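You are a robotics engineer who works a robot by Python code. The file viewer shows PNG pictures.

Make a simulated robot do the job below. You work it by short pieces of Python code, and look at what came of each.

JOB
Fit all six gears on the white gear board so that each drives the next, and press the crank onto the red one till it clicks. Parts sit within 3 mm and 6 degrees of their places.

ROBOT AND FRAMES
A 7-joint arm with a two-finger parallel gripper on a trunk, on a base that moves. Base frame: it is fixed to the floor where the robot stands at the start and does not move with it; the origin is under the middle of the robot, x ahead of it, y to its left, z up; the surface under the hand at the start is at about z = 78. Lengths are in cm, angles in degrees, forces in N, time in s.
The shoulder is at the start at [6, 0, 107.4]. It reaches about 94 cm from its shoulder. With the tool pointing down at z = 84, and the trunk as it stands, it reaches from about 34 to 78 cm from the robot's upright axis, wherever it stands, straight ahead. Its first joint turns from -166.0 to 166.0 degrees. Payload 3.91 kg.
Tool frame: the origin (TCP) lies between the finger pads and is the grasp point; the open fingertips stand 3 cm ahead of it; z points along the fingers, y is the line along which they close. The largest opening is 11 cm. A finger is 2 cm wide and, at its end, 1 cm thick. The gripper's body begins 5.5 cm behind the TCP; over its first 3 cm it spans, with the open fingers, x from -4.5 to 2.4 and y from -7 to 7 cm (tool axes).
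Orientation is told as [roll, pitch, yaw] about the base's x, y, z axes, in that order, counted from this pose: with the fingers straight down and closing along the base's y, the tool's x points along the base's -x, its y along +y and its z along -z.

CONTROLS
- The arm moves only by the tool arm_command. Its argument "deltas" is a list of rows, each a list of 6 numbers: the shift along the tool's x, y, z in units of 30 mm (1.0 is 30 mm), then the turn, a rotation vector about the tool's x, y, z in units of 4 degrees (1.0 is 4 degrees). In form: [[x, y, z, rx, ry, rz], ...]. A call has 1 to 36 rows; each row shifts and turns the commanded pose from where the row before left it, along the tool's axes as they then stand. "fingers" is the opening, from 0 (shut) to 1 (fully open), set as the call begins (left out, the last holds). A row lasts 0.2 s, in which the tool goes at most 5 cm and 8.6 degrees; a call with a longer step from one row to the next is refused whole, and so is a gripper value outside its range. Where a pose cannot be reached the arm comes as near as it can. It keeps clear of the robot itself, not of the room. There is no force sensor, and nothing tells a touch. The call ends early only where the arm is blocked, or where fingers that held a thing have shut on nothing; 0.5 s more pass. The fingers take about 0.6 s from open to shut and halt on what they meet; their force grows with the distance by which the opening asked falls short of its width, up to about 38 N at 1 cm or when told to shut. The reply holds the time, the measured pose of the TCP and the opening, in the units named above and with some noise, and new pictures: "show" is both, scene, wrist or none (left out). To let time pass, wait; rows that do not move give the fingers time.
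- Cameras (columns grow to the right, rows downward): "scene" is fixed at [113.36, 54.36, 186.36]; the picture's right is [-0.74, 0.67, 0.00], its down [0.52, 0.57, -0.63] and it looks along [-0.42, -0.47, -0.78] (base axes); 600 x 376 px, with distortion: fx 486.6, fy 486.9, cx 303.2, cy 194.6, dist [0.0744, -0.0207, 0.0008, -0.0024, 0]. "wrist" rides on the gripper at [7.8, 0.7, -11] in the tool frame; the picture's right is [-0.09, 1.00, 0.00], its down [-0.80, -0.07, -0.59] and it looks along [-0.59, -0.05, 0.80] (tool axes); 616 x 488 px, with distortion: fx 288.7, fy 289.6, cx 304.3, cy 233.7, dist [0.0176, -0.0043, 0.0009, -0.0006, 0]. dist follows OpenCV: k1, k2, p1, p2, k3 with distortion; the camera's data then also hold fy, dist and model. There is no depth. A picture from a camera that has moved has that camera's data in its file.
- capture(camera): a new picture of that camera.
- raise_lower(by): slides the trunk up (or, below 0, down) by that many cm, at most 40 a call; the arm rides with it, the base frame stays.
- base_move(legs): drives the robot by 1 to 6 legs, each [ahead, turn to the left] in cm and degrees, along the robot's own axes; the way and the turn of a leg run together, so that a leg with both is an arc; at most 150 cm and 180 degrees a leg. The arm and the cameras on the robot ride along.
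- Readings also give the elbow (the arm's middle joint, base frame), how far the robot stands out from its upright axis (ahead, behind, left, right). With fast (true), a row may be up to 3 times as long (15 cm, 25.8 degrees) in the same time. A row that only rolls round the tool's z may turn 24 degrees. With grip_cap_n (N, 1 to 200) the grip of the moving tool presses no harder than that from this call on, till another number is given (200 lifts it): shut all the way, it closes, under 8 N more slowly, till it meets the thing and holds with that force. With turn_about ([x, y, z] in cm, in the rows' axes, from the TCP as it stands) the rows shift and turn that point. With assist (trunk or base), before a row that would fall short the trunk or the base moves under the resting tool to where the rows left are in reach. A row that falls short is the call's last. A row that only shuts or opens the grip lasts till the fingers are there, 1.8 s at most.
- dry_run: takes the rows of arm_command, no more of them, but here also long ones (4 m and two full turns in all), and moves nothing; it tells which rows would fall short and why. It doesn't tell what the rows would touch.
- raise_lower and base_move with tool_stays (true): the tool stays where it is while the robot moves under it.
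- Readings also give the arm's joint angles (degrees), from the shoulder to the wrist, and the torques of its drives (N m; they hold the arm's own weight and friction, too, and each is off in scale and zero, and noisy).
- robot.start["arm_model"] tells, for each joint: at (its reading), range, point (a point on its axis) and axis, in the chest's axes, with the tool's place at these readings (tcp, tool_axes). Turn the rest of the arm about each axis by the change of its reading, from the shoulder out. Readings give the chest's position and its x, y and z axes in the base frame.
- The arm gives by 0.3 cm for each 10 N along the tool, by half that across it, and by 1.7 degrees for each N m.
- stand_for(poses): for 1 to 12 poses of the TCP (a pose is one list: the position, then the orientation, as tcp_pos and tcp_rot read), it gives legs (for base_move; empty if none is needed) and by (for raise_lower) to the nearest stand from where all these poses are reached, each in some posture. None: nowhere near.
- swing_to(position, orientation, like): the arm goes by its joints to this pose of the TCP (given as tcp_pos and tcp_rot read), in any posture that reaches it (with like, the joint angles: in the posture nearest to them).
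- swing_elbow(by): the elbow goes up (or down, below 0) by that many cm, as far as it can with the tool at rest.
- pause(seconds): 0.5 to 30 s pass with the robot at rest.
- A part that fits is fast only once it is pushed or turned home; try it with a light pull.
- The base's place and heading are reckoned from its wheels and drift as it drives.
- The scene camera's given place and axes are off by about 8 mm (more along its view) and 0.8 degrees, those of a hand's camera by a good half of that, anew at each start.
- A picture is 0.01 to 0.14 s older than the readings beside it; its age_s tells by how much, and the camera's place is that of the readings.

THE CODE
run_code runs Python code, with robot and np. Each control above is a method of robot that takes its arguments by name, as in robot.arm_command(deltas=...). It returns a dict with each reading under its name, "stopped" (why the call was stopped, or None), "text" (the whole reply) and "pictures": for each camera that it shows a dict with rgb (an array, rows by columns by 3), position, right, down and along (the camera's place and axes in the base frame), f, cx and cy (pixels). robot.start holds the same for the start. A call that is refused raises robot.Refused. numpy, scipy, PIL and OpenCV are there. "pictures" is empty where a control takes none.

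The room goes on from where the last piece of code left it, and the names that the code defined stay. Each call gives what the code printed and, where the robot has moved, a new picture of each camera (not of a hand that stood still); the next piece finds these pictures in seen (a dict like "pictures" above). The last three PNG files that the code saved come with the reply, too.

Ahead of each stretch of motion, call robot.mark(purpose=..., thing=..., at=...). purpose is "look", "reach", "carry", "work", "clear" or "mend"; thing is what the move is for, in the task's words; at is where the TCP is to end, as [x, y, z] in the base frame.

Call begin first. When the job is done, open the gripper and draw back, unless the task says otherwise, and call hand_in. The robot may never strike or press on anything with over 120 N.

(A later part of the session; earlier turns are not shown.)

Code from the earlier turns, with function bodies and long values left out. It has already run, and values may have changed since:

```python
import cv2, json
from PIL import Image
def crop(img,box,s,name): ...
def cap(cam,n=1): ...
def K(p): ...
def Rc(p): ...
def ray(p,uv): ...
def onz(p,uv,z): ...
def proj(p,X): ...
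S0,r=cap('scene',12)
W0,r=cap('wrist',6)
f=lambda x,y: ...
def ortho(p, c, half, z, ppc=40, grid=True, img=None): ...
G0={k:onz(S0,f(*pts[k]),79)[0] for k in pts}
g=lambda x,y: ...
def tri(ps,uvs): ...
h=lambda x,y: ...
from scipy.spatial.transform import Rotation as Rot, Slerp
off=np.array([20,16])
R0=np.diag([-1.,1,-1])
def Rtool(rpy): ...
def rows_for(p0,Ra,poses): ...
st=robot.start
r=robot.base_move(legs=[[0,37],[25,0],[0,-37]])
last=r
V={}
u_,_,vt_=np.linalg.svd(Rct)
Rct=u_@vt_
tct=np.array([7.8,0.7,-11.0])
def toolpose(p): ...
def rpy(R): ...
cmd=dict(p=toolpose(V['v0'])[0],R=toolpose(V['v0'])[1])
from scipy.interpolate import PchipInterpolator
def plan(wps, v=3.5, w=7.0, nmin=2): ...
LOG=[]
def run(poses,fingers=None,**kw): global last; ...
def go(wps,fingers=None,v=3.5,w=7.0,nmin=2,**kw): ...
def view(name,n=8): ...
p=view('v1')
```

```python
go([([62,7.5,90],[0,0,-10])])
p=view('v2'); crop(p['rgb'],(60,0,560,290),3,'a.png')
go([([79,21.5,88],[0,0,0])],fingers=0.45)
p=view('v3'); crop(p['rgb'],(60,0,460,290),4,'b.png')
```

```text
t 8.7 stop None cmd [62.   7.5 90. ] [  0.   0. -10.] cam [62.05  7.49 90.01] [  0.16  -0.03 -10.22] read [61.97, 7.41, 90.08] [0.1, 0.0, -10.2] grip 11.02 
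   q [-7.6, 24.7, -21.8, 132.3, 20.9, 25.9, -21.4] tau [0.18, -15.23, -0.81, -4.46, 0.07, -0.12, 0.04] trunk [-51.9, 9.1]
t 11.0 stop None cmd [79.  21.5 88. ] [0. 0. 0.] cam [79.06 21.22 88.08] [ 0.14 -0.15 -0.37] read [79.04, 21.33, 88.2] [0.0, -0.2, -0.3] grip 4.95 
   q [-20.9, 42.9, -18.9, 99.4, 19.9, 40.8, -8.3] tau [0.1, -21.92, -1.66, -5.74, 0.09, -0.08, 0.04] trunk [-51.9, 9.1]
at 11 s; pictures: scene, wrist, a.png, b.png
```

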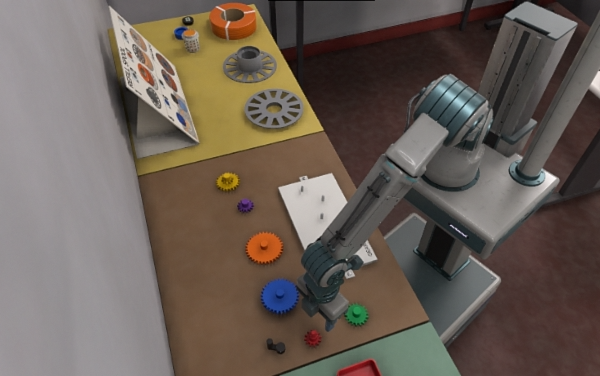

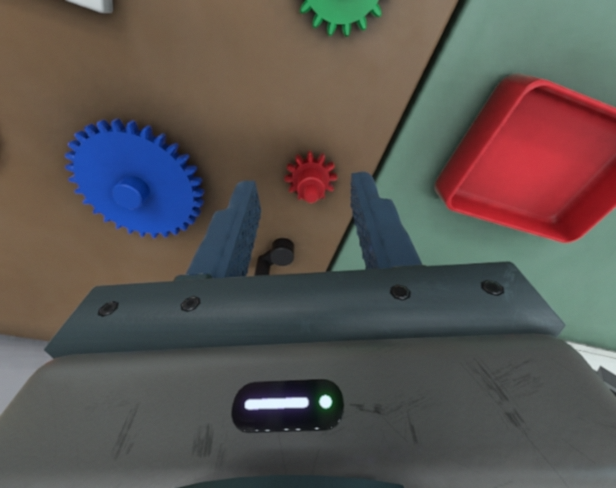

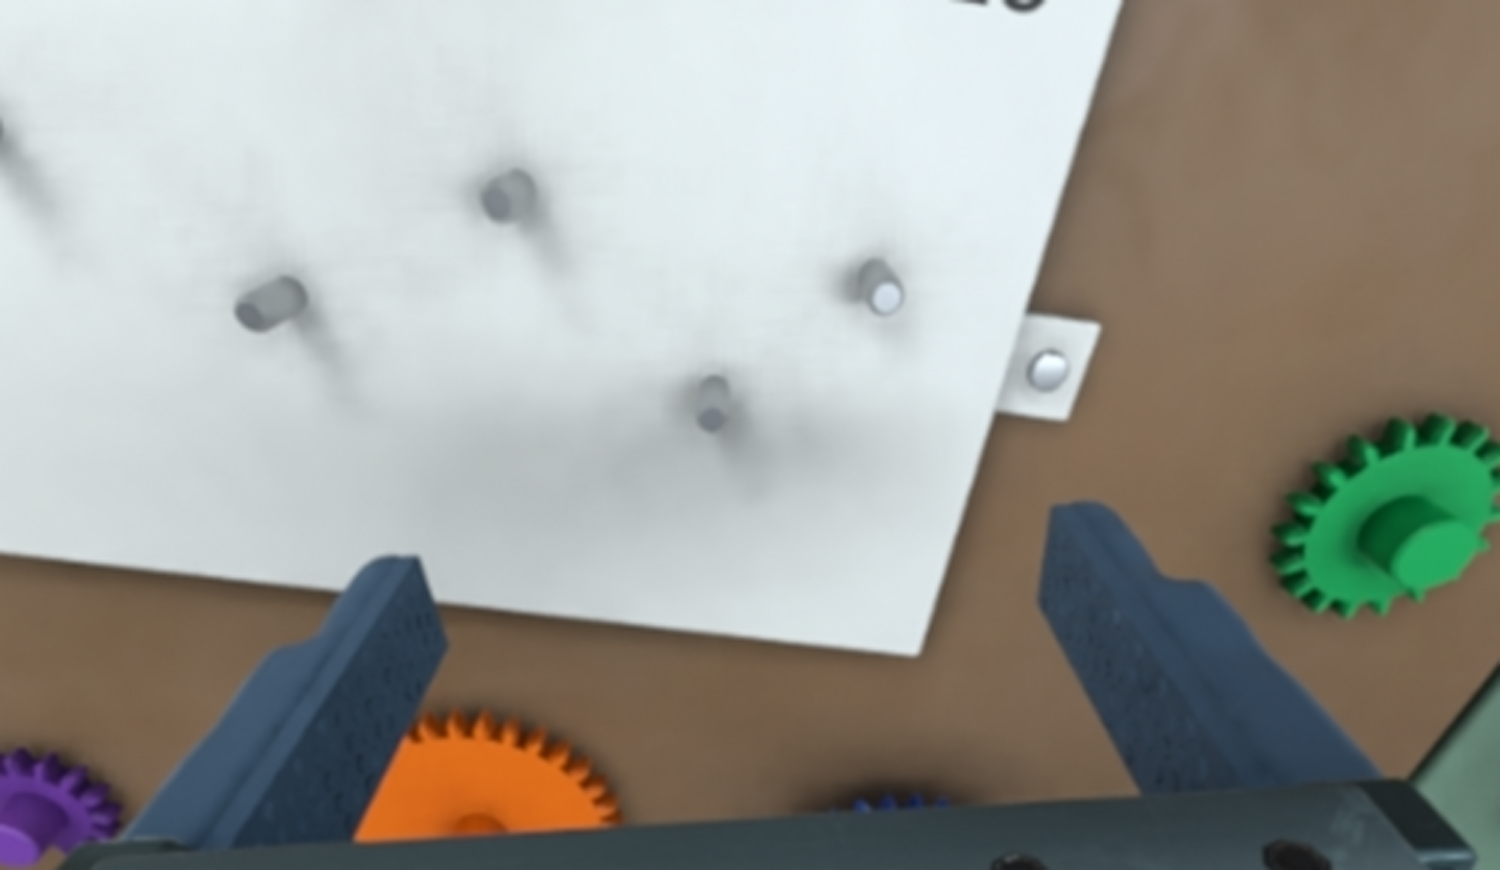

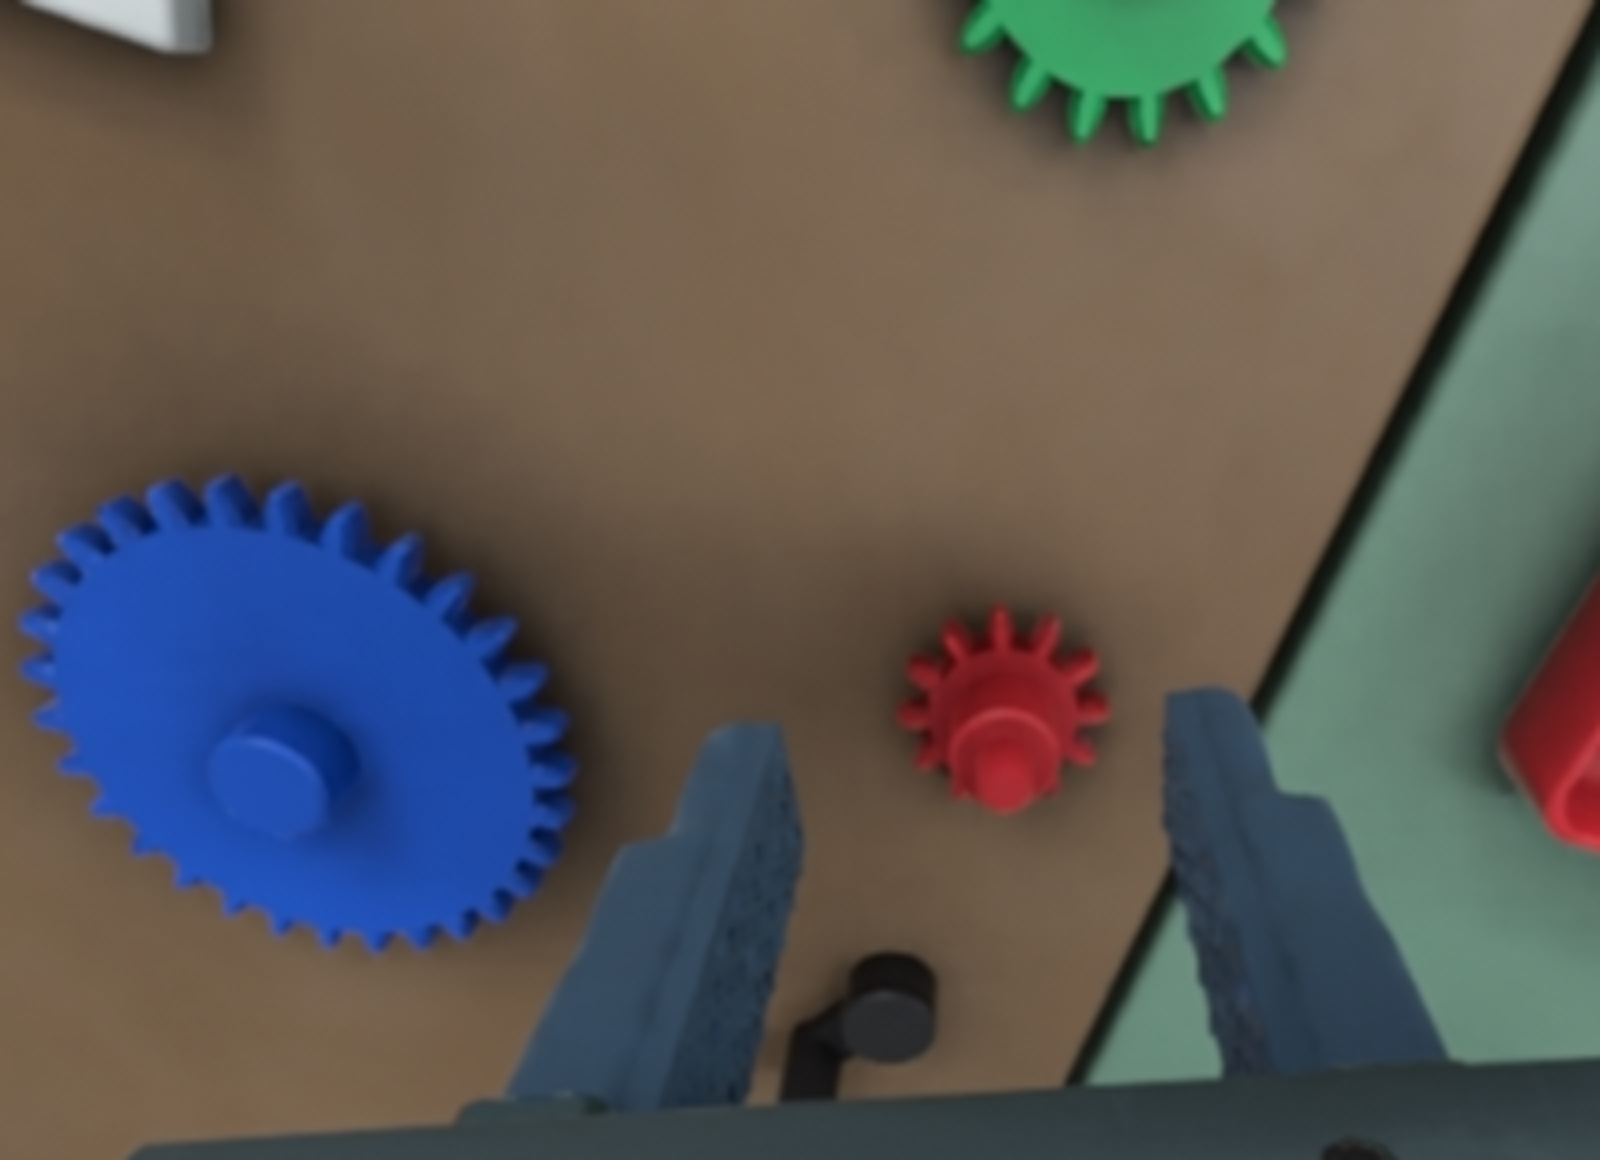

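```python
def zoom(p,c,half,s,gain=None):
    x0,y0=int(round(c[0]))-half,int(round(c[1]))-half
    M=np.array([[1/s,0,x0+.5/s-.5],[0,1/s,y0+.5/s-.5]])
    im=cv2.warpAffine(p['f32'],M,(2*half*s,2*half*s),flags=cv2.INTER_CUBIC|cv2.WARP_INVERSE_MAP)
    if gain=='auto':
        lo,hi=np.percentile(im,0.2),np.percentile(im,99.8); im=(im-lo)/(hi-lo)*255
    elif gain: im=im*gain
    return np.clip(im,0,255).astype(np.uint8),(x0,y0,s)
a,_=zoom(V['v3'],(311,180),32,12,1.4); b,_=zoom(V['v3'],(275,255),32,12,3)
Image.fromarray(np.hstack([a,b])).save('a.png')
c3=lambda x,y:((x+.5)/3-.5+60,(y+.5)/3-.5)
c4=lambda x,y:((x+.5)/4-.5+60,(y+.5)/4-.5)
OBS={'v1':dict(p1=c3(283,479),p2=c3(437,334),p3=c3(652,438),p4=c3(846,346),p5=c3(987,482),p6=c3(1131,385),c1=c3(246,614),c2=c3(44,11),c3=c3(1333,91)),
 'v2':dict(p3=c3(248,315),p4=c3(496,204),p5=c3(711,416),p6=c3(885,297),c4=c3(919,656),green=c3(1436,556)),
 'v3':dict(blue=c4(268,787),red=c4(1005,785),crank=c4(888,1026),c4=c4(172,48))}
for k in ['p3','p4','p5','p6']: print(k,tri([V['v1'],V['v2']],[OBS['v1'][k],OBS['v2'][k]]).round(2))
print(tri([V['v3'],V['v2']],[OBS['v3']['c4'],OBS['v2']['c4']]).round(2))
ims=[]
for v,k in [('v1','p1'),('v1','p2'),('v1','p3'),('v1','p4'),('v1','p5'),('v1','p6'),('v2','p3'),('v2','p4'),('v2','p5'),('v2','p6')]:
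    im,(x0,y0,s)=zoom(V[v],OBS[v][k],18,8,'auto'); u=OBS[v][k]
    cv2.circle(im,(int((u[0]-x0+.5)*s),int((u[1]-y0+.5)*s)),2,(255,0,0),-1); ims.append(im)
Image.fromarray(np.vstack([np.hstack(ims[:5]),np.hstack(ims[5:])])).save('b.png')
```

```text
p3 [56.04 -1.58 81.1 ]
p4 [55.51  4.4  81.17]
p5 [60.71  7.33 81.12]
p6 [59.25 11.59 81.2 ]
[70.01 11.13 79.09]
at 11 s; pictures: a.png, b.png
```

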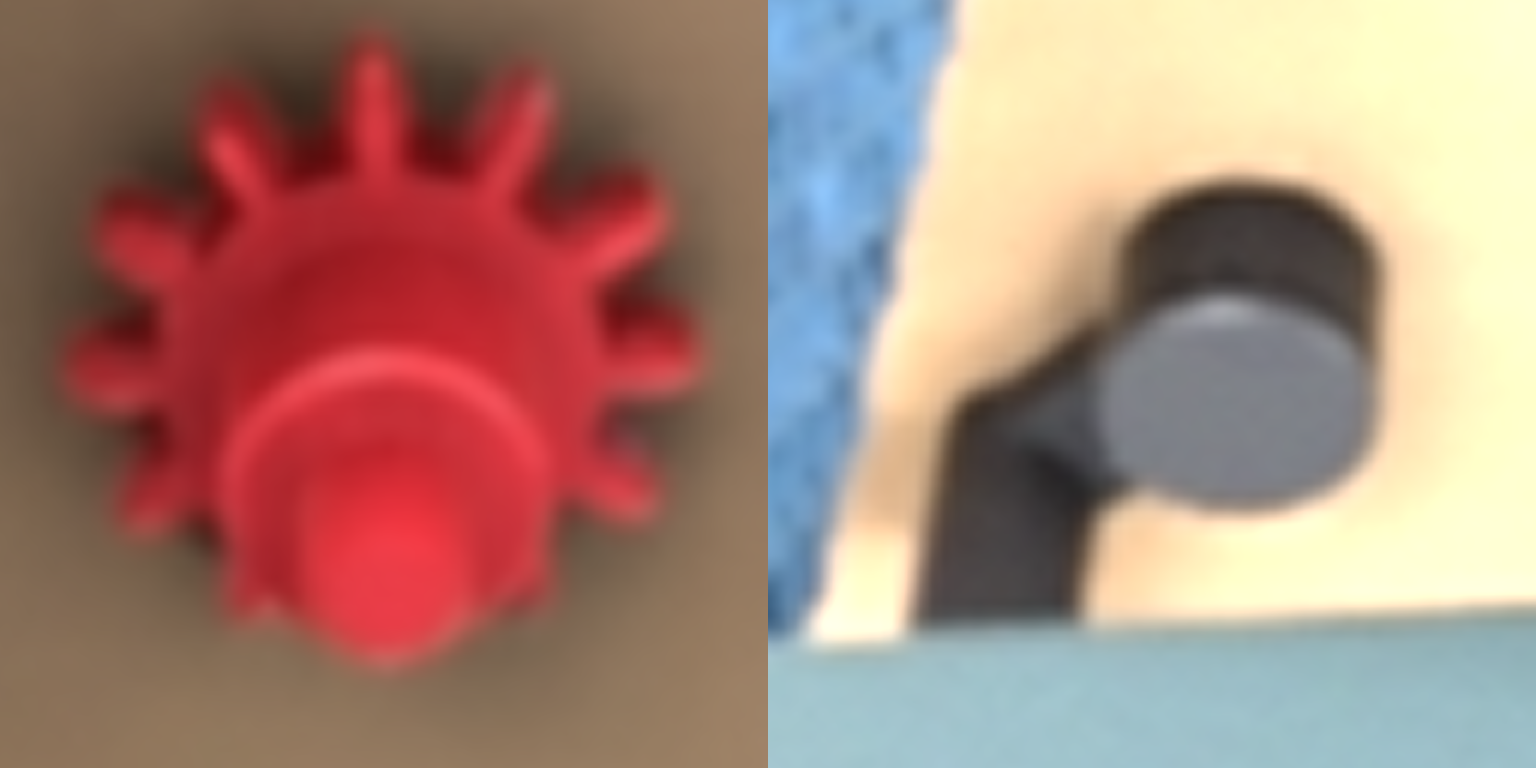

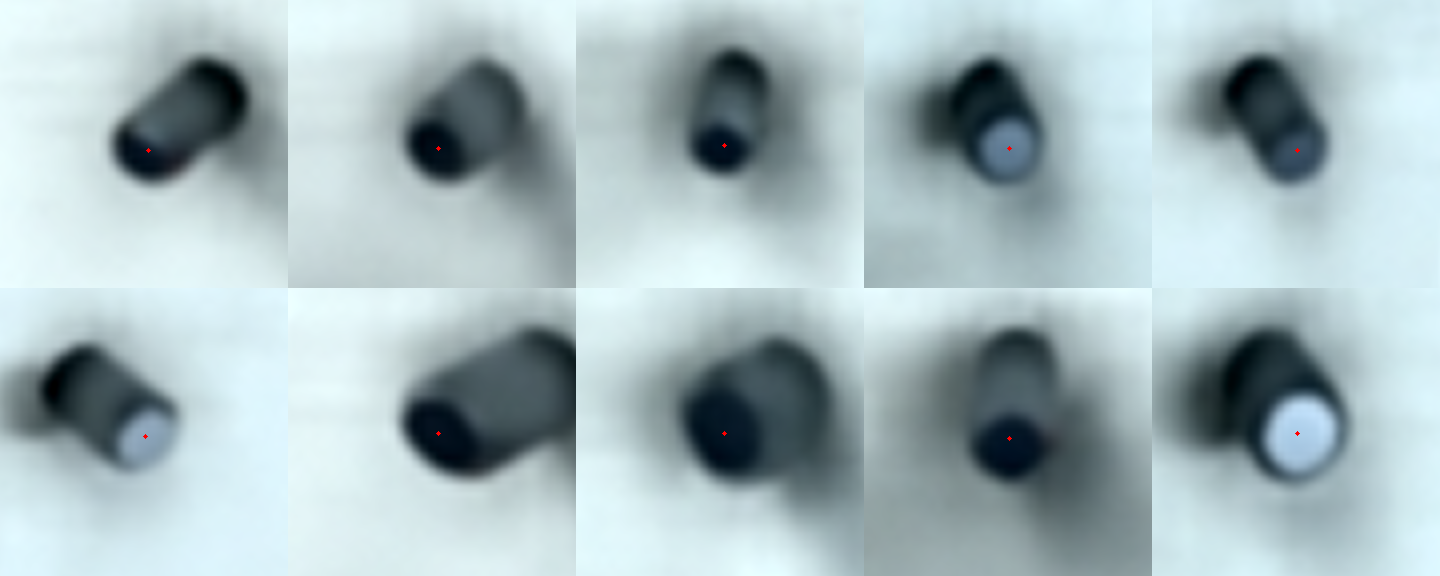

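```python
ims=[]
for v,k,z,c in [('v3','blue',80.1,(80.2,8.9)),('v0','orange',79,(73.8,-4.8)),('v0','purple',80,(69,-18.8)),('v2','green',79,(69.5,24.2)),('v2','purple',80,(69,-18.8)),('v3','red',79,(81.2,21.6))]:
    im=ortho(V[v],c,5.5,z,45).copy(); m=im.shape[0]//2
    for i in range(-5,6): cv2.line(im,(m+45*i,m-4),(m+45*i,m+4),(255,255,255),1); cv2.line(im,(m-4,m+45*i),(m+4,m+45*i),(255,255,255),1)
    ims.append(im)
Image.fromarray(np.vstack([np.hstack(ims[:3]),np.hstack(ims[3:])])).save('a.png')
for k in ['p1','p2','p3','p4','p5','p6']: print(k,onz(V['v1'],OBS['v1'][k],81.15).round(2))
PP=np.array([onz(V['v1'],OBS['v1']['p%d'%i],81.15)[0] for i in range(1,7)]); print(np.linalg.norm(np.diff(PP,axis=0),axis=1))
for k in ['c1','c2','c3']: print(k,onz(V['v1'],OBS['v1'][k],79).round(2))
import os; print(os.cpu_count())
```

```text
p1 [[ 53.34 -12.31  81.15]]
p2 [[51.38 -5.85 81.15]]
p3 [[55.98 -1.55 81.15]]
p4 [[55.48  4.43 81.15]]
p5 [[60.68  7.33 81.15]]
p6 [[59.26 11.61 81.15]]
[6.7535794  6.2994757  5.99340657 5.95527213 4.51172257]
c1 [[ 57.48 -18.11  79.  ]]
c2 [[ 42.06 -11.56  79.  ]]
c3 [[54.49 17.71 79.  ]]
2
at 11 s; pictures: a.png
```

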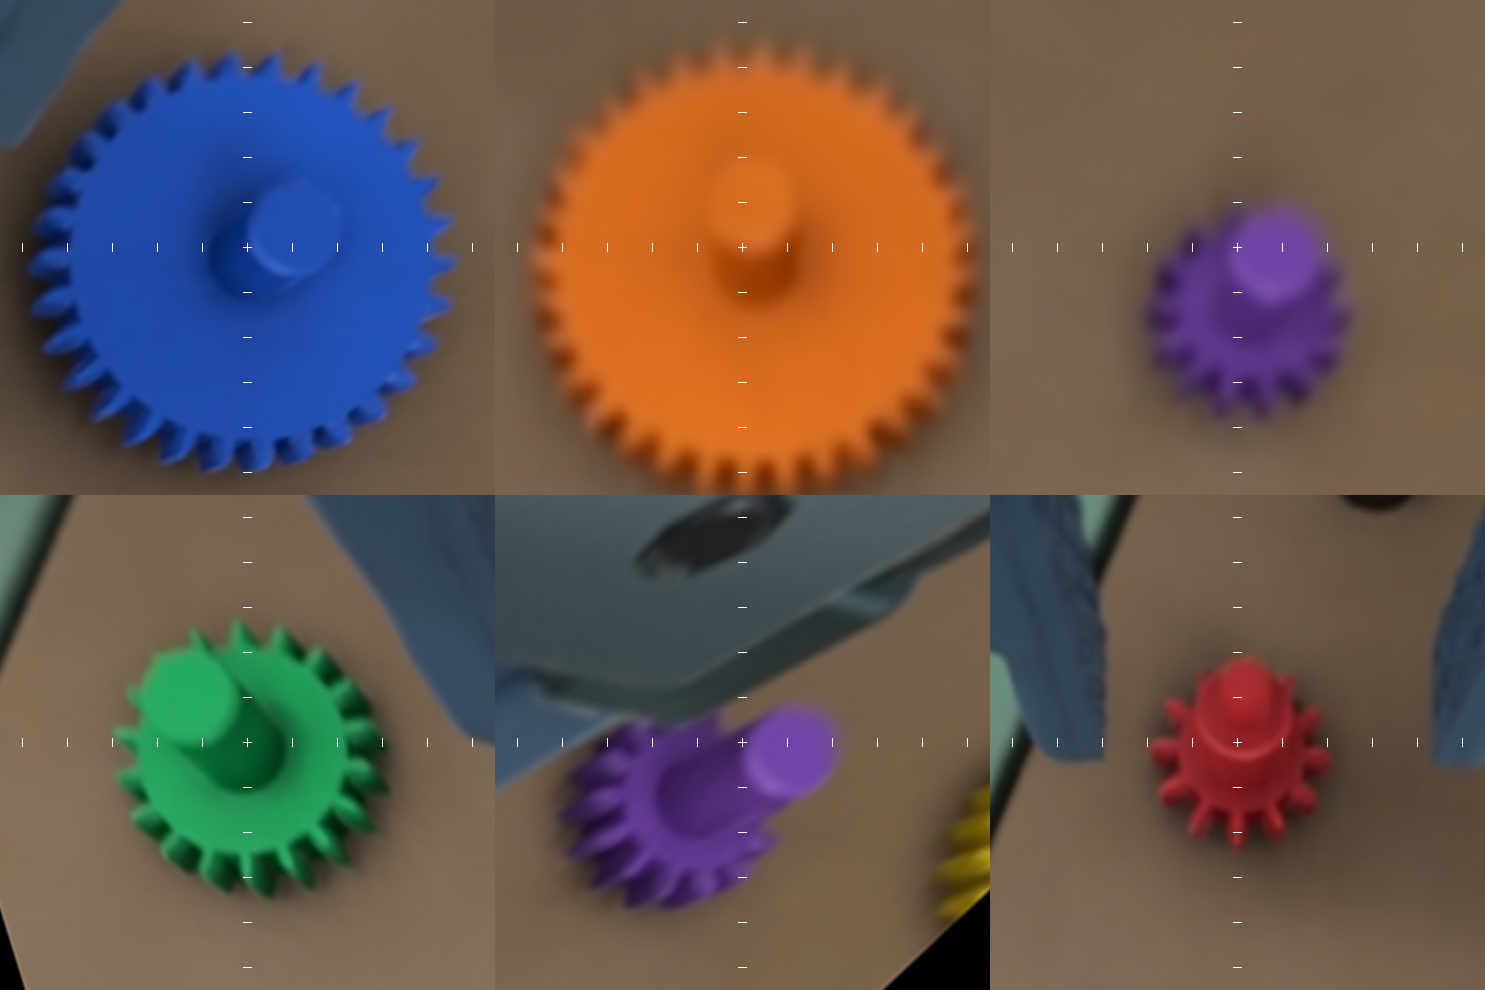

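```python
from scipy.ndimage import map_coordinates, gaussian_filter, gaussian_filter1d
from scipy.optimize import least_squares, minimize
def samp(img,uv,order=1):
    sh=uv.shape[:-1]; uv=uv.reshape(-1,2)
    return np.stack([map_coordinates(img[...,c],[uv[:,1],uv[:,0]],order=order,mode='nearest') for c in range(3)],-1).reshape(*sh,3)
def spec(p,c,z,r):
    a=np.arange(360)*np.pi/180
    s=samp(p['f32'],proj(p,np.c_[c[0]+r*np.cos(a),c[1]+r*np.sin(a),np.full(360,z)]))
    return np.fft.rfft(s,axis=0)/360
V['s0']=S0
for v,k,z,c,r in [('v3','blue',80.1,(79.95,8.95),4.3),('v0','orange',79,(73.3,-5.05),4.7),('v0','purple',80,(67.6,-19.05),1.95),('v2','green',79,(69.15,24.3),2.6),('v3','red',79,(80.9,21.5),1.7),('s0','yellow',79,(67.57,-28.75),3.15),('s0','orange',79,(74.16,-4.1),4.65)]:
    best=np.zeros(181);bc={}
    for dx in np.arange(-.2,.21,.05):
        for dy in np.arange(-.2,.21,.05):
            F=np.linalg.norm(spec(V[v],(c[0]+dx,c[1]+dy),z,r),axis=1); F[:9]=0
            best=np.maximum(best,F)
    o=np.argsort(-best)[:4]; print(k,o,best[o].round(1))
```

```text
blue [30 29 31 28] [23.  15.5 13.7  9.4]
orange [32 31 33 30] [10.4  7.1  6.9  4. ]
purple [13 14 12 15] [6.1 5.  3.9 3.2]
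green [18 17 19 16] [21.7 20.  15.3 11.5]
red [12 11 13 14] [16.  13.3 10.9  7.3]
yellow [22 21 20 23] [7.9 6.5 5.2 4. ]
orange [32 31 33 30] [11.3  7.2  6.5  4.9]
at 11 s; pictures: none, as the robot has not moved
```

```python
import time
PR={} # priors
X={}
def setp(k,v,s=None):
    X[k]=float(v)
    if s is not None: PR[k]=(float(v),s)
for i,s in enumerate([.4,.4,.4,.5,.5,.5]): setp('he%d'%i,0,s)
setp('zt',78,1); setp('hb',1.0,.3); setp('bx',56.0,2); setp('by',-.2,2); setp('bth',-23,3); setp('bL',31.8,1); setp('bW',16.8,1)
for i in range(6): setp('p%dx'%(i+1),PP[i,0],2); setp('p%dy'%(i+1),PP[i,1],2)
setp('hp',2.15,.3); setp('rp',.4,.1)
NT=dict(red=12,green=18,yellow=22,blue=30,orange=32,purple=13)
C0=dict(red=(80.9,21.5),green=(69.15,24.3),yellow=(66.7,-29.6),blue=(79.95,8.95),orange=(73.3,-5.05),purple=(68.4,-19.4))
setp('add',.25,.1); setp('ded',.42,.1); setp('w0',.18,.05); setp('kt',.4,.2); setp('ch',.1,.05); setp('th',.9,.2); setp('rk',.97,.1); setp('hk',2.7,.3); setp('up',1.0,.3); setp('hk2',3.7,.3); setp('hs',3.7,.4); setp('rs',.5,.1)
def addview(v,sp=.06,sr=.12):
    p=V[v]; u_,_,vt_=np.linalg.svd(Rc(p)); p['Rn']=u_@vt_; p['on']=np.array(p['position'],float)
    p['scene']=v.startswith('s')
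    if p['scene']:
        for i in range(6):
            if 'S%d'%i not in X: setp('S%d'%i,0,1.5 if i<3 else 1.0)
    else:
        tp,tR=toolpose(p)
        p['tp']=(tp+np.array(p['tcp']))/2; p['tR']=Rtool((rpy(tR)+np.array(p['rot']))/2)
        for i in range(6): setp(v+'_%d'%i,0,sp if i<3 else sr)
def rv(a): return cv2.Rodrigues(np.radians(np.array(a,float)))[0]
def tool(v,X):
    p=V[v]; d=[X[v+'_%d'%i] for i in range(6)]
    return p['tp']+d[:3],rv(d[3:])@p['tR']
def cam(v,X):
    p=V[v]
    if p['scene']:
        d=[X['S%d'%i] for i in range(6)]; return p['on']+d[:3],p['Rn']@rv(d[3:]).T
    t,R=tool(v,X); h=[X['he%d'%i] for i in range(6)]
    return t+R@(tct+h[:3]),Rct@rv(h[3:]).T@R.T
def camp(v):
    o,R=cam(v,X); p=dict(V[v]); p['position']=o; p['right'],p['down'],p['along']=R; return p
def norm_uv(p,uv):
    n=cv2.undistortPoints(np.array(uv,float).reshape(-1,1,2),K(p),np.array(p['dist'])).reshape(-1,2); return np.c_[n,np.ones(len(n))]
def cyl(a,s,z0,z1,r):
    z=np.clip(-(a*s).sum(1)/((s*s).sum(1)+1e-12),z0,z1); return np.linalg.norm(a+s*z[:,None],axis=1)-r
def wheel(a,s,z0,z1,N,ph,X):
    zs=np.linspace(z0,z1,9); er=X['ch']*np.array([1,.4,0,0,0,0,0,.4,1])
    q=a[:,None]+s[:,None]*zs[None,:,None]; r=np.hypot(q[...,0],q[...,1]); t=np.arctan2(q[...,1],q[...,0])-np.radians(ph)
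    pt=2*np.pi/N; t=(t+pt/2)%pt-pt/2; u=r*np.cos(t); w=np.abs(r*np.sin(t)); rp=.15*N; k=X['kt']
    sd=np.maximum(np.maximum(w-X['w0'],(w-X['w0']+k*(u-rp+.05))/np.hypot(1,k))+er,u-rp-X['add']+er*.3)
    return np.minimum(sd.min(1),cyl(a,s,z0,z1,rp-X['ded']))
def objpose(ob,v,X):
    # 'red' on table; 'red@' on board; 'red#' in hand
    if ob[-1]=='#':
        t,R=tool(v,X); return t+R@np.array([X[ob+'x'],X[ob+'y'],X[ob+'z']]),R@R0@rv([X[ob+'a'],X[ob+'b'],0])
    if ob[-1]=='@': return np.array([X[ob+'x'],X[ob+'y'],X['zt']+X['hb']+X[ob+'z']]),np.eye(3)
    return np.array([X[ob+'x'],X[ob+'y'],X['zt']+(X['hb'] if ob[1].isdigit() else 0)]),np.eye(3)
def sdf(ob,v,n,X,part=None):
    o,R=cam(v,X); d=n@R
    if ob=='board':
        c=np.array([X['bx'],X['by'],X['zt']]); Ro=rv([0,0,X['bth']])
    else: c,Ro=objpose(ob,v,X)
    o=(o-c)@Ro; d=d@Ro; s=d[:,:2]/d[:,2:]; a=o[:2]-s*o[2]
    if ob=='board':
        hw=np.array([X['bW'],X['bL']])/2
        return np.min([(np.abs(a+s*z)-hw).max(1) for z in (X['hb'],)],0)
    if ob[1].isdigit(): return np.minimum(cyl(a,s,0,X['hp']-.15,X['rp']),cyl(a,s,0,X['hp'],X['rp']-.08))
    g=ob.rstrip('#@0123456789')
    if g=='crank': return crank_sdf(a,s,X[ob+'ph'],X,part)
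    z0=X['up'] if g=='blue' else 0; hk=X['hk2'] if g in('blue','yellow') else X['hk']
    if part=='top': return cyl(a,s,hk,hk,X['rk']-X['rnd'])
    if part=='pin': return np.minimum(wheel(a,s,X['up'],X['up']+X['th'],10,X[ob+'ph2'],X),cyl(a,s,X['up'],hk,X['rk']))
    sd=np.minimum(wheel(a,s,z0,z0+X['th'],NT[g],X[ob+'ph'],X),cyl(a,s,z0,hk,X['rk']))
    if g=='red': sd=np.minimum(sd,cyl(a,s,0,X['hs'],X['rs']))
    return sd
setp('rnd',.03,.05)
def handmask(v):
    p=V[v]; m=np.zeros(p['rgb'].shape[:2],np.uint8)
    if p['scene']: return m
    cv2.fillPoly(m,[np.array([(0,372),(40,335),(82,278),(530,255),(580,325),(616,365),(616,488),(0,488)])],1)
    h=[X['he%d'%i] for i in range(6)]; o=tct+h[:3]; R=Rct@rv(h[3:]).T; g=p.get('grip',11.02)/2
    for sg in(-1,1):
        for z0,z1,t0,t1 in[(3.05,.6,1.1,1.1),(1.1,-5.5,1.7,2.6)]:
            P_=np.array([(x,sg*(g+y),z) for x in(-1.1,1.1) for z,t in((z0,t0),(z1,t1)) for y in(-.05,t)])
            uv=cv2.projectPoints((P_-o)@R.T,np.zeros(3),np.zeros(3),K(p),np.array(p['dist']))[0]
            cv2.fillConvexPoly(m,cv2.convexHull(np.round(uv).astype(np.int32)),1)
    return cv2.dilate(m,np.ones((9,9),np.uint8))
E={}
def edges(ob,v,rng=3,part=None,others=(),thr=4,nmax=260):
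    p=camp(v); H,W=p['rgb'].shape[:2]
    if ob=='board': x0,y0,x1,y1=0,0,W,H; st=1
    else:
        c,Ro=objpose(ob,v,X); g=ob.rstrip('#@0123456789'); r=1 if ob[1].isdigit() else (4.2 if g=='crank' else .15*NT[g]+.6)
        uv=proj(p,[c+(a,b,z) for a in(-r,r) for b in(-r,r) for z in(0,4.5)])
        x0,y0=np.maximum(uv.min(0)-3,0).astype(int); x1,y1=np.minimum(uv.max(0)+3,(W,H)).astype(int); st=.5 if x1-x0<130 else 1
        if x1-x0<4 or y1-y0<4: E.pop((ob,v,part),None); return 0
    gx,gy=np.meshgrid(np.arange(x0,x1,st),np.arange(y0,y1,st))
    F=lambda uv,o=ob,pt=part:sdf(o,v,norm_uv(p,uv),X,pt)
    sd=F(np.c_[gx.ravel(),gy.ravel()]).reshape(gx.shape)
    cs,_=cv2.findContours((sd<0).astype(np.uint8),cv2.RETR_LIST,cv2.CHAIN_APPROX_NONE)
    if not cs: E.pop((ob,v,part),None); return 0
    uv=np.vstack([c.reshape(-1,2) for c in cs])*st+np.array([x0,y0],float)
    hm=handmask(v)
    uv=uv[(uv[:,0]>4)&(uv[:,0]<W-5)&(uv[:,1]>4)&(uv[:,1]<H-5)]
    uv=uv[hm[uv[:,1].astype(int),uv[:,0].astype(int)]==0]
    for o in others:
        if len(uv) and o!=ob: uv=uv[F(uv,o,None)>.25]
    if ob=='board' and len(uv):
        w=(onz(p,uv,X['zt']+X['hb'])-[X['bx'],X['by'],0])@rv([0,0,X['bth']]); oc=(p['position']-[X['bx'],X['by'],0])@rv([0,0,X['bth']])
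        hw=np.array([X['bW'],X['bL']])/2; e=np.abs(w[:,:2])-hw; ax=e.argmax(1); i=np.arange(len(w))
        uv=uv[(e.min(1)<-.6)&~((ax==1)&(np.abs(w[:,0])<2.2))&(oc[ax]*np.sign(w[i,ax])<hw[ax]+.3)]
    if len(uv)<6: E.pop((ob,v,part),None); return 0
    uv=uv[np.unique(np.linspace(0,len(uv)-1,min(nmax,int(len(uv)*st))).astype(int))]
    grad=lambda uv:np.c_[F(uv+(.5,0))-F(uv-(.5,0)),F(uv+(0,.5))-F(uv-(0,.5))]
    g_=grad(uv); gn=np.linalg.norm(g_,axis=1)+1e-9; nn=g_/gn[:,None]; gn=np.maximum(gn,.7*np.median(gn)); uv=uv-nn*(F(uv)/gn)[:,None]
    ts=np.arange(-rng-.5,rng+.51,.25); pr=samp(p['f32'],uv[:,None]+nn[:,None]*ts[None,:,None])
    g=ob.rstrip('#@0123456789')
    if ob=='board': ft=pr.mean(2)
    elif part=='top' or part=='pin': ft=pr.max(2)
    elif ob[1].isdigit() or g=='crank': ft=-pr.max(2)
    else: ft=pr@np.array(dict(red=(.8,-1.1,0),green=(-1,1.1,-.1),blue=(-.5,-.3,1),yellow=(.1,.7,-1),orange=(.6,0,-.8),purple=(.2,-1.2,1))[g])
    dg=-gaussian_filter1d(ft,2,axis=1,order=1,mode='nearest')*4
    j=dg[:,1:-1].argmax(1)+1; i=np.arange(len(j)); a,b,c=dg[i,j-1],dg[i,j],dg[i,j+1]
    ok=(b>thr)&(j>2)&(j<len(ts)-3); t=ts[j]+.25*np.clip(.5*(a-c)/(a-2*b+c-1e-9),-1,1)
    e=(uv+nn*t[:,None])[ok]
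    if len(e)<6: E.pop((ob,v,part),None); return 0
    E[(ob,v,part)]=dict(uv=e,n=norm_uv(p,e),g=gn[ok]); return len(e)
PTS=[] # (view, fn(X)->xyz, uv, sigma)
class Rec(dict):
    def __init__(s,d): super().__init__(d); s.used=set()
    def __getitem__(s,k): s.used.add(k); return dict.__getitem__(s,k)
for k in ('eb_board','eb_peg','eb_gear'): setp(k,0,.2)
def terms(sel=None):
    T=[]
    for (ob,v,part),e in E.items():
        if sel and not sel(ob,v): continue
        eb='eb_board' if ob=='board' else 'eb_peg' if ob[1].isdigit() else 'eb_gear'
        sg=(1.2 if V[v]['scene'] else .8)*(1.3 if part else 1)
        T.append(((ob,v,part),lambda X,ob=ob,v=v,e=e,part=part,eb=eb:(sdf(ob,v,e['n'],X,part)/e['g']-X[eb]),sg,.5))
    for v,nm,fn,uv,sg in PTS:
        if sel and not sel(nm,v): continue
        n=norm_uv(V[v],uv)[0]
        def ff(X,v=v,fn=fn,n=n):
            o,R=cam(v,X); c=R@(fn(X)-o); return (c[:2]/c[2]-n[:2])*V[v]['f']
        T.append(((nm,v,'pt'),ff,sg,3*sg))
    return T
SD={}
def solve(free=None,sel=None,it=6,verbose=False):
    T=terms(sel); us=[]
    for t in T:
        r=Rec(X); t[1](r); us.append([k for k in r.used if k in PR and (free is None or free(k))])
    ks=sorted(set(sum(us,[]))); ix={k:i for i,k in enumerate(ks)}
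    for _ in range(it):
        A=np.diag([1/PR[k][1]**2 for k in ks]); b=np.array([(PR[k][0]-X[k])/PR[k][1]**2 for k in ks])
        for (nm,fn,sg,c),u in zip(T,us):
            if not u: continue
            r=fn(X); J=np.zeros((len(r),len(u)))
            for j,k in enumerate(u):
                x=X[k]; X[k]=x+2e-3; J[:,j]=(fn(X)-r)/2e-3; X[k]=x
            w=1/(1+(r/(c*(3 if _<2 else 1)))**2)/sg**2; ii=[ix[k] for k in u]
            A[np.ix_(ii,ii)]+=J.T@(J*w[:,None]); b[ii]-=J.T@(w*r)
        d=np.linalg.solve(A,b)
        for k in ks: X[k]+=d[ix[k]]
    s=np.sqrt(np.diag(np.linalg.inv(A))); SD.update(zip(ks,s))
    if verbose: print('; '.join('%s/%s%s %d %.2f'%(nm[0],nm[1],'/'+nm[2] if nm[2] else '',len(fn(X)),np.median(np.abs(fn(X)))) for nm,fn,_,_ in T))
def show(*pre): print(', '.join('%s=%.3f(%.3f)'%(k,X[k],SD.get(k,0)) for k in X if any(k.startswith(q) for q in pre)))
for v in ['v0','v1','v2','v3','s0']: addview(v)
for g,(v,z,r) in dict(blue=('v3',80.0,4.3),orange=('v0',78.9,4.7),purple=('v0',78.9,1.95),green=('v2',78.9,2.6),red=('v3',78.9,1.7),yellow=('s0',79,3.15)).items():
    c=C0[g] if v!='s0' else (67.57,-28.75)
    F=spec(V[v],c,z,r)[NT[g]]@np.array(dict(red=(.8,-1.1,0),green=(-1,1.1,-.1),blue=(-.5,-.3,1),yellow=(.1,.7,-1),orange=(.6,0,-.8),purple=(.2,-1.2,1))[g])
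    setp(g+'x',C0[g][0],3); setp(g+'y',C0[g][1],3); setp(g+'ph',-np.degrees(np.angle(F))/NT[g],30)
def corner(sx,sy): return lambda X:np.array([X['bx'],X['by'],X['zt']+X['hb']])+rv([0,0,X['bth']])@np.array([sx*X['bW']/2,sy*X['bL']/2,0])
FN=dict(c1=corner(1,-1),c2=corner(-1,-1),c3=corner(-1,1),c4=corner(1,1))
for i in range(1,7): FN['p%d'%i]=lambda X,i=i:np.array([X['p%dx'%i],X['p%dy'%i],X['zt']+X['hb']+X['hp']])
for g in NT: FN[g]=lambda X,g=g:np.array([X[g+'x'],X[g+'y'],X['zt']+X['hk2' if g in('blue','yellow') else 'hs' if g=='red' else 'hk']])
a10=lambda x,y:((x+.5)/10-.5+205,(y+.5)/10-.5+160); b9=lambda x,y:((x+.5)/9-.5+250,(y+.5)/9-.5+270); c9=lambda x,y:((x+.5)/9-.5+270,(y+.5)/9-.5+165)
OBS['s0']=dict(c1=c9(72,202),c2=c9(558,68),c3=c9(968,847),c4=c9(423,1022),yellow=a10(217,154),purple=a10(405,413),orange=a10(591,835),blue=b9(270,200),green=b9(965,361),red=b9(569,559))
OBS['v0']=dict(c1=(238.5,169.5),c2=(261,43),c3=(486,123.5))
for v in OBS:
    for k,uv in OBS[v].items(): PTS.append((v,k,FN[k],uv,.3 if k[0]=='p' and k[1].isdigit() else .8 if k[0]=='c' or k=='red' else .5))
t0=time.time(); solve(verbose=True); print(time.time()-t0)
show('he','zt','h','b','S','red','green','yellow','orange','purple')
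```

```text
Traceback (most recent call last):
  File "code13", line 175, in <module>
    for k,uv in OBS[v].items(): PTS.append((v,k,FN[k],uv,.3 if k[0]=='p' and k[1].isdigit() else .8 if k[0]=='c' or k=='red' else .5))
                                                ~~^^^
KeyError: 'crank'
at 11 s; pictures: none, as the robot has not moved
```

```python
setp('crankx',88,3); setp('cranky',18.5,3); setp('crankph',-65,30); setp('Chk',1.6,.4); setp('Crk',1.05,.2); setp('CL',2.4,.5); setp('Crh',.6,.2); setp('Chh',4,1); setp('Ca0',.8,.4); setp('Ca1',1.4,.4); setp('Caw',.5,.2)
FN['crank']=lambda X:np.array([X['crankx'],X['cranky'],X['zt']+X['Chk']])
FN['handle']=lambda X:np.array([X['crankx']+X['CL']*np.cos(np.radians(X['crankph'])),X['cranky']+X['CL']*np.sin(np.radians(X['crankph'])),X['zt']+X['Chh']])
OBS['s0']['crank']=b9(276,692); OBS['s0']['handle']=b9(177,640)
def crank_sdf(a,s,ph,X,part=None):
    u=np.array([np.cos(np.radians(ph)),np.sin(np.radians(ph))])
    sd=np.minimum(cyl(a,s,0,X['Chk'],X['Crk']),cyl(a-u*X['CL'],s,X['Ca0'],X['Chh'],X['Crh']))
    for z in np.linspace(X['Ca0'],X['Ca1'],5):
        q=a+s*z; t=np.clip(q@u,0,X['CL']); sd=np.minimum(sd,np.linalg.norm(q-t[:,None]*u,axis=1)-X['Caw'])
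    return sd
PTS.clear()
for v in OBS:
    for k,uv in OBS[v].items(): PTS.append((v,k,FN[k],uv,.3 if k[0]=='p' and k[1].isdigit() else .8 if k[0]=='c' or k=='red' else .5))
t0=time.time(); solve(verbose=True); print(time.time()-t0)
show('zt','h','b','S','red','green','yellow','orange','purple','C','crank')
PEGS=['p%d'%i for i in range(1,7)]
VIS=dict(v0=['board','orange','purple','green','blue'],v1=['board','green','orange']+PEGS,v2=['board','green','orange','purple']+PEGS[2:],v3=['green','blue','red'],s0=['board']+list(NT))
def overlay(v,box,s,name=None,gain=1):
    p=camp(v); x0,y0,x1,y1=box
    im=cv2.resize(np.clip(p['f32'][y0:y1,x0:x1]*gain,0,255).astype(np.uint8),None,fx=s,fy=s,interpolation=cv2.INTER_CUBIC)
    for (ob,vv,part),e in E.items():
        if vv!=v: continue
        F=lambda uv:sdf(ob,v,norm_uv(p,uv),X,part); uv=e['uv']
        g_=np.c_[F(uv+(.5,0))-F(uv-(.5,0)),F(uv+(0,.5))-F(uv-(0,.5))]; g_/=np.linalg.norm(g_,axis=1)[:,None]+1e-9
        m=uv-g_*(F(uv)/e['g'])[:,None]
        for a,b in zip(uv,m):
            cv2.circle(im,(int((a[0]-x0+.5)*s),int((a[1]-y0+.5)*s)),1,(255,0,255),-1); cv2.circle(im,(int((b[0]-x0+.5)*s),int((b[1]-y0+.5)*s)),1,(0,255,255),-1)
    if name: Image.fromarray(im).save(name)
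    return im
for rng in (3,2):
    for v in VIS:
        for ob in VIS[v]: edges(ob,v,rng)
    solve(verbose=True,it=5); print(time.time()-t0)
show('')
overlay('v3',(50,0,400,250),4,'a.png'); overlay('v2',(0,0,616,290),3,'b.png')
```

```text
p1/v1/pt 2 0.00; p2/v1/pt 2 0.00; p3/v1/pt 2 0.06; p4/v1/pt 2 0.12; p5/v1/pt 2 0.13; p6/v1/pt 2 0.03; c1/v1/pt 2 0.35; c2/v1/pt 2 0.25; c3/v1/pt 2 0.21; p3/v2/pt 2 0.04; p4/v2/pt 2 0.09; p5/v2/pt 2 0.11; p6/v2/pt 2 0.02; c4/v2/pt 2 0.15; green/v2/pt 2 0.00; blue/v3/pt 2 0.04; red/v3/pt 2 0.02; crank/v3/pt 2 0.03; c4/v3/pt 2 0.12; c1/s0/pt 2 0.15; c2/s0/pt 2 0.03; c3/s0/pt 2 0.12; c4/s0/pt 2 0.24; yellow/s0/pt 2 0.00; purple/s0/pt 2 0.00; orange/s0/pt 2 0.00; blue/s0/pt 2 0.12; green/s0/pt 2 0.01; red/s0/pt 2 0.04; crank/s0/pt 2 0.09; handle/s0/pt 2 0.01; c1/v0/pt 2 0.48; c2/v0/pt 2 0.45; c3/v0/pt 2 0.49
0.09377646446228027
he0=-0.054(0.276), he1=0.174(0.274), he2=0.004(0.366), he3=0.053(0.216), he4=0.105(0.271), he5=0.093(0.228), zt=77.884(0.412), hb=1.111(0.188), bx=56.045(0.289), by=-0.197(0.276), bth=-22.887(0.236), bL=31.894(0.100), bW=16.866(0.074), hp=2.156(0.170), hk=2.730(0.181), hk2=3.544(0.197), hs=3.761(0.238), S0=0.246(0.910), S1=0.265(0.870), S2=0.325(1.062), S3=-0.389(0.483), S4=0.074(0.466), S5=-0.208(0.293), bluex=79.971(0.307), bluey=8.989(0.312), blueph=4.787(0.000), orangex=73.614(0.350), orangey=-4.889(0.369), orangeph=-2.197(0.000), purplex=68.465(0.397), purpley=-19.278(0.439), purpleph=4.070(0.000), greenx=69.373(0.294), greeny=24.422(0.284), greenph=2.366(0.000), redx=81.018(0.313), redy=21.695(0.281), redph=-3.668(0.000), yellowx=66.857(0.442), yellowy=-29.944(0.521), yellowph=5.954(0.000), crankx=88.102(0.347), cranky=18.514(0.297), crankph=-51.605(9.806), Chk=1.573(0.224), Crk=1.050(0.000), CL=2.384(0.207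), Crh=0.600(0.000), Chh=3.846(0.923), Ca0=0.800(0.000), Ca1=1.400(0.000), Caw=0.500(0.000)
board/v0 260 0.05; orange/v0 213 0.29; purple/v0 89 0.37; green/v0 68 0.37; blue/v0 47 0.42; board/v1 260 0.06; green/v1 238 0.33; orange/v1 125 0.37; p1/v1 41 0.20; p2/v1 38 0.15; p3/v1 38 0.21; p4/v1 38 0.28; p5/v1 39 0.16; p6/v1 42 0.10; board/v2 260 0.05; green/v2 256 0.43; orange/v2 89 0.32; purple/v2 92 0.43; p3/v2 60 0.16; p4/v2 47 0.27; p5/v2 39 0.31; p6/v2 47 0.30; green/v3 173 0.69; blue/v3 224 0.89; red/v3 221 0.32; board/s0 119 0.09; red/s0 72 0.40; green/s0 106 0.34; yellow/s0 86 0.30; blue/s0 178 0.40; orange/s0 168 0.31; purple/s0 54 0.32; p1/v1/pt 2 0.41; p2/v1/pt 2 0.09; p3/v1/pt 2 0.16; p4/v1/pt 2 0.11; p5/v1/pt 2 0.19; p6/v1/pt 2 0.18; c1/v1/pt 2 0.36; c2/v1/pt 2 0.73; c3/v1/pt 2 0.37; p3/v2/pt 2 0.46; p4/v2/pt 2 0.53; p5/v2/pt 2 0.27; p6/v2/pt 2 0.20; c4/v2/pt 2 0.18; green/v2/pt 2 0.41; blue/v3/pt 2 0.09; red/v3/pt 2 0.13; crank/v3/pt 2 0.03; c4/v3/pt 2 0.37; c1/s0/pt 2 0.06; c2/s0/pt 2 0.18; c3/s0/pt 2 0.06; c4/s0/pt 2 0.31; yellow/s0/pt 2 0.03; purple/s0/pt 2 0.22; orange/s0/pt 2 0.24; blue/s0/pt 2 0.17; green/s0/pt 2 0.33; red/s0/pt 2 0.36; crank/s0/pt 2 0.03; handle/s0/pt 2 0.01; c1/v0/pt 2 0.46; c2/v0/pt 2 0.58; c3/v0/pt 2 0.18
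1.1485011577606201
board/v0 260 0.05; orange/v0 200 0.38; purple/v0 89 0.40; green/v0 82 0.43; blue/v0 51 0.53; board/v1 260 0.07; green/v1 252 0.32; orange/v1 132 0.36; p1/v1 40 0.25; p2/v1 36 0.19; p3/v1 37 0.20; p4/v1 36 0.28; p5/v1 38 0.18; p6/v1 40 0.11; board/v2 260 0.05; green/v2 247 0.33; orange/v2 100 0.42; purple/v2 96 0.34; p3/v2 59 0.13; p4/v2 46 0.26; p5/v2 34 0.26; p6/v2 44 0.25; green/v3 191 0.41; blue/v3 242 0.44; red/v3 235 0.34; board/s0 120 0.12; red/s0 77 0.43; green/s0 108 0.40; yellow/s0 84 0.52; blue/s0 187 0.59; orange/s0 162 0.53; purple/s0 52 0.35; p1/v1/pt 2 0.35; p2/v1/pt 2 0.07; p3/v1/pt 2 0.18; p4/v1/pt 2 0.12; p5/v1/pt 2 0.18; p6/v1/pt 2 0.17; c1/v1/pt 2 0.37; c2/v1/pt 2 0.75; c3/v1/pt 2 0.37; p3/v2/pt 2 0.43; p4/v2/pt 2 0.48; p5/v2/pt 2 0.29; p6/v2/pt 2 0.23; c4/v2/pt 2 0.15; green/v2/pt 2 0.22; blue/v3/pt 2 0.06; red/v3/pt 2 0.16; crank/v3/pt 2 0.04; c4/v3/pt 2 0.38; c1/s0/pt 2 0.08; c2/s0/pt 2 0.17; c3/s0/pt 2 0.17; c4/s0/pt 2 0.29; yellow/s0/pt 2 0.09; purple/s0/pt 2 0.24; orange/s0/pt 2 0.22; blue/s0/pt 2 0.10; green/s0/pt 2 0.18; red/s0/pt 2 0.34; crank/s0/pt 2 0.06; handle/s0/pt 2 0.01; c1/v0/pt 2 0.46; c2/v0/pt 2 0.55; c3/v0/pt 2 0.22
2.1918084621429443
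he0=-0.056(0.086), he1=0.344(0.039), he2=0.310(0.149), he3=0.120(0.051), he4=0.048(0.061), he5=0.017(0.056), zt=77.610(0.153), hb=1.181(0.030), bx=56.101(0.089), by=-0.061(0.037), bth=-22.814(0.056), bL=31.819(0.041), bW=16.870(0.027), p1x=53.545(0.092), p1y=-12.246(0.053), p2x=51.525(0.090), p2y=-5.688(0.045), p3x=56.130(0.088), p3y=-1.375(0.038), p4x=55.599(0.087), p4y=4.623(0.035), p5x=60.816(0.088), p5y=7.552(0.032), p6x=59.366(0.087), p6y=11.836(0.032), hp=2.029(0.030), rp=0.399(0.011), add=0.312(0.012), ded=0.388(0.008), w0=0.173(0.007), kt=0.436(0.019), ch=0.072(0.005), th=1.032(0.011), rk=0.961(0.021), hk=2.619(0.025), up=1.037(0.030), hk2=3.390(0.054), hs=3.520(0.088), rs=0.497(0.049), rnd=0.030(0.000), eb_board=0.040(0.096), eb_peg=-0.010(0.157), eb_gear=-0.082(0.059), v0_0=0.028(0.034), v0_1=0.015(0.044), v0_2=-0.031(0.039), v0_3=0.022(0.060), v0_4=-0.020(0.067), v0_5=-0.133(0.056), v1_0=0.050(0.025), v1_1=-0.010(0.034), v1_2=0.021(0.025), v1_3=-0.002(0.052), v1_4=-0.010(0.064), v1_5=0.240(0.052), v2_0=0.004(0.021), v2_1=0.001(0.033), v2_2=0.024(0.026), v2_3=-0.153(0.054), v2_4=-0.018(0.074), v2_5=-0.081(0.053), v3_0=-0.025(0.017), v3_1=-0.016(0.039), v3_2=-0.013(0.031), v3_3=-0.062(0.081), v3_4=0.063(0.088), v3_5=-0.004(0.074), S0=0.545(0.093), S1=0.224(0.116), S2=0.442(0.139), S3=-0.270(0.041), S4=0.100(0.037), S5=-0.290(0.071), bluex=80.050(0.088), bluey=9.010(0.028), blueph=4.744(0.100), orangex=73.708(0.090), orangey=-4.954(0.036), orangeph=-2.769(0.110), purplex=68.558(0.095), purpley=-19.220(0.052), purpleph=3.001(0.328), greenx=69.452(0.085), greeny=24.574(0.028), greenph=2.487(0.089), redx=81.143(0.088), redy=21.825(0.027), redph=-3.180(0.183), yellowx=66.818(0.112), yellowy=-30.057(0.081), yellowph=6.243(0.622), crankx=88.174(0.158), cranky=18.628(0.079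), crankph=-50.774(9.502), Chk=1.460(0.168), Crk=1.050(0.000), CL=2.427(0.193), Crh=0.600(0.000), Chh=3.863(0.926), Ca0=0.800(0.000), Ca1=1.400(0.000), Caw=0.500(0.000)
at 11 s; pictures: a.png, b.png
```

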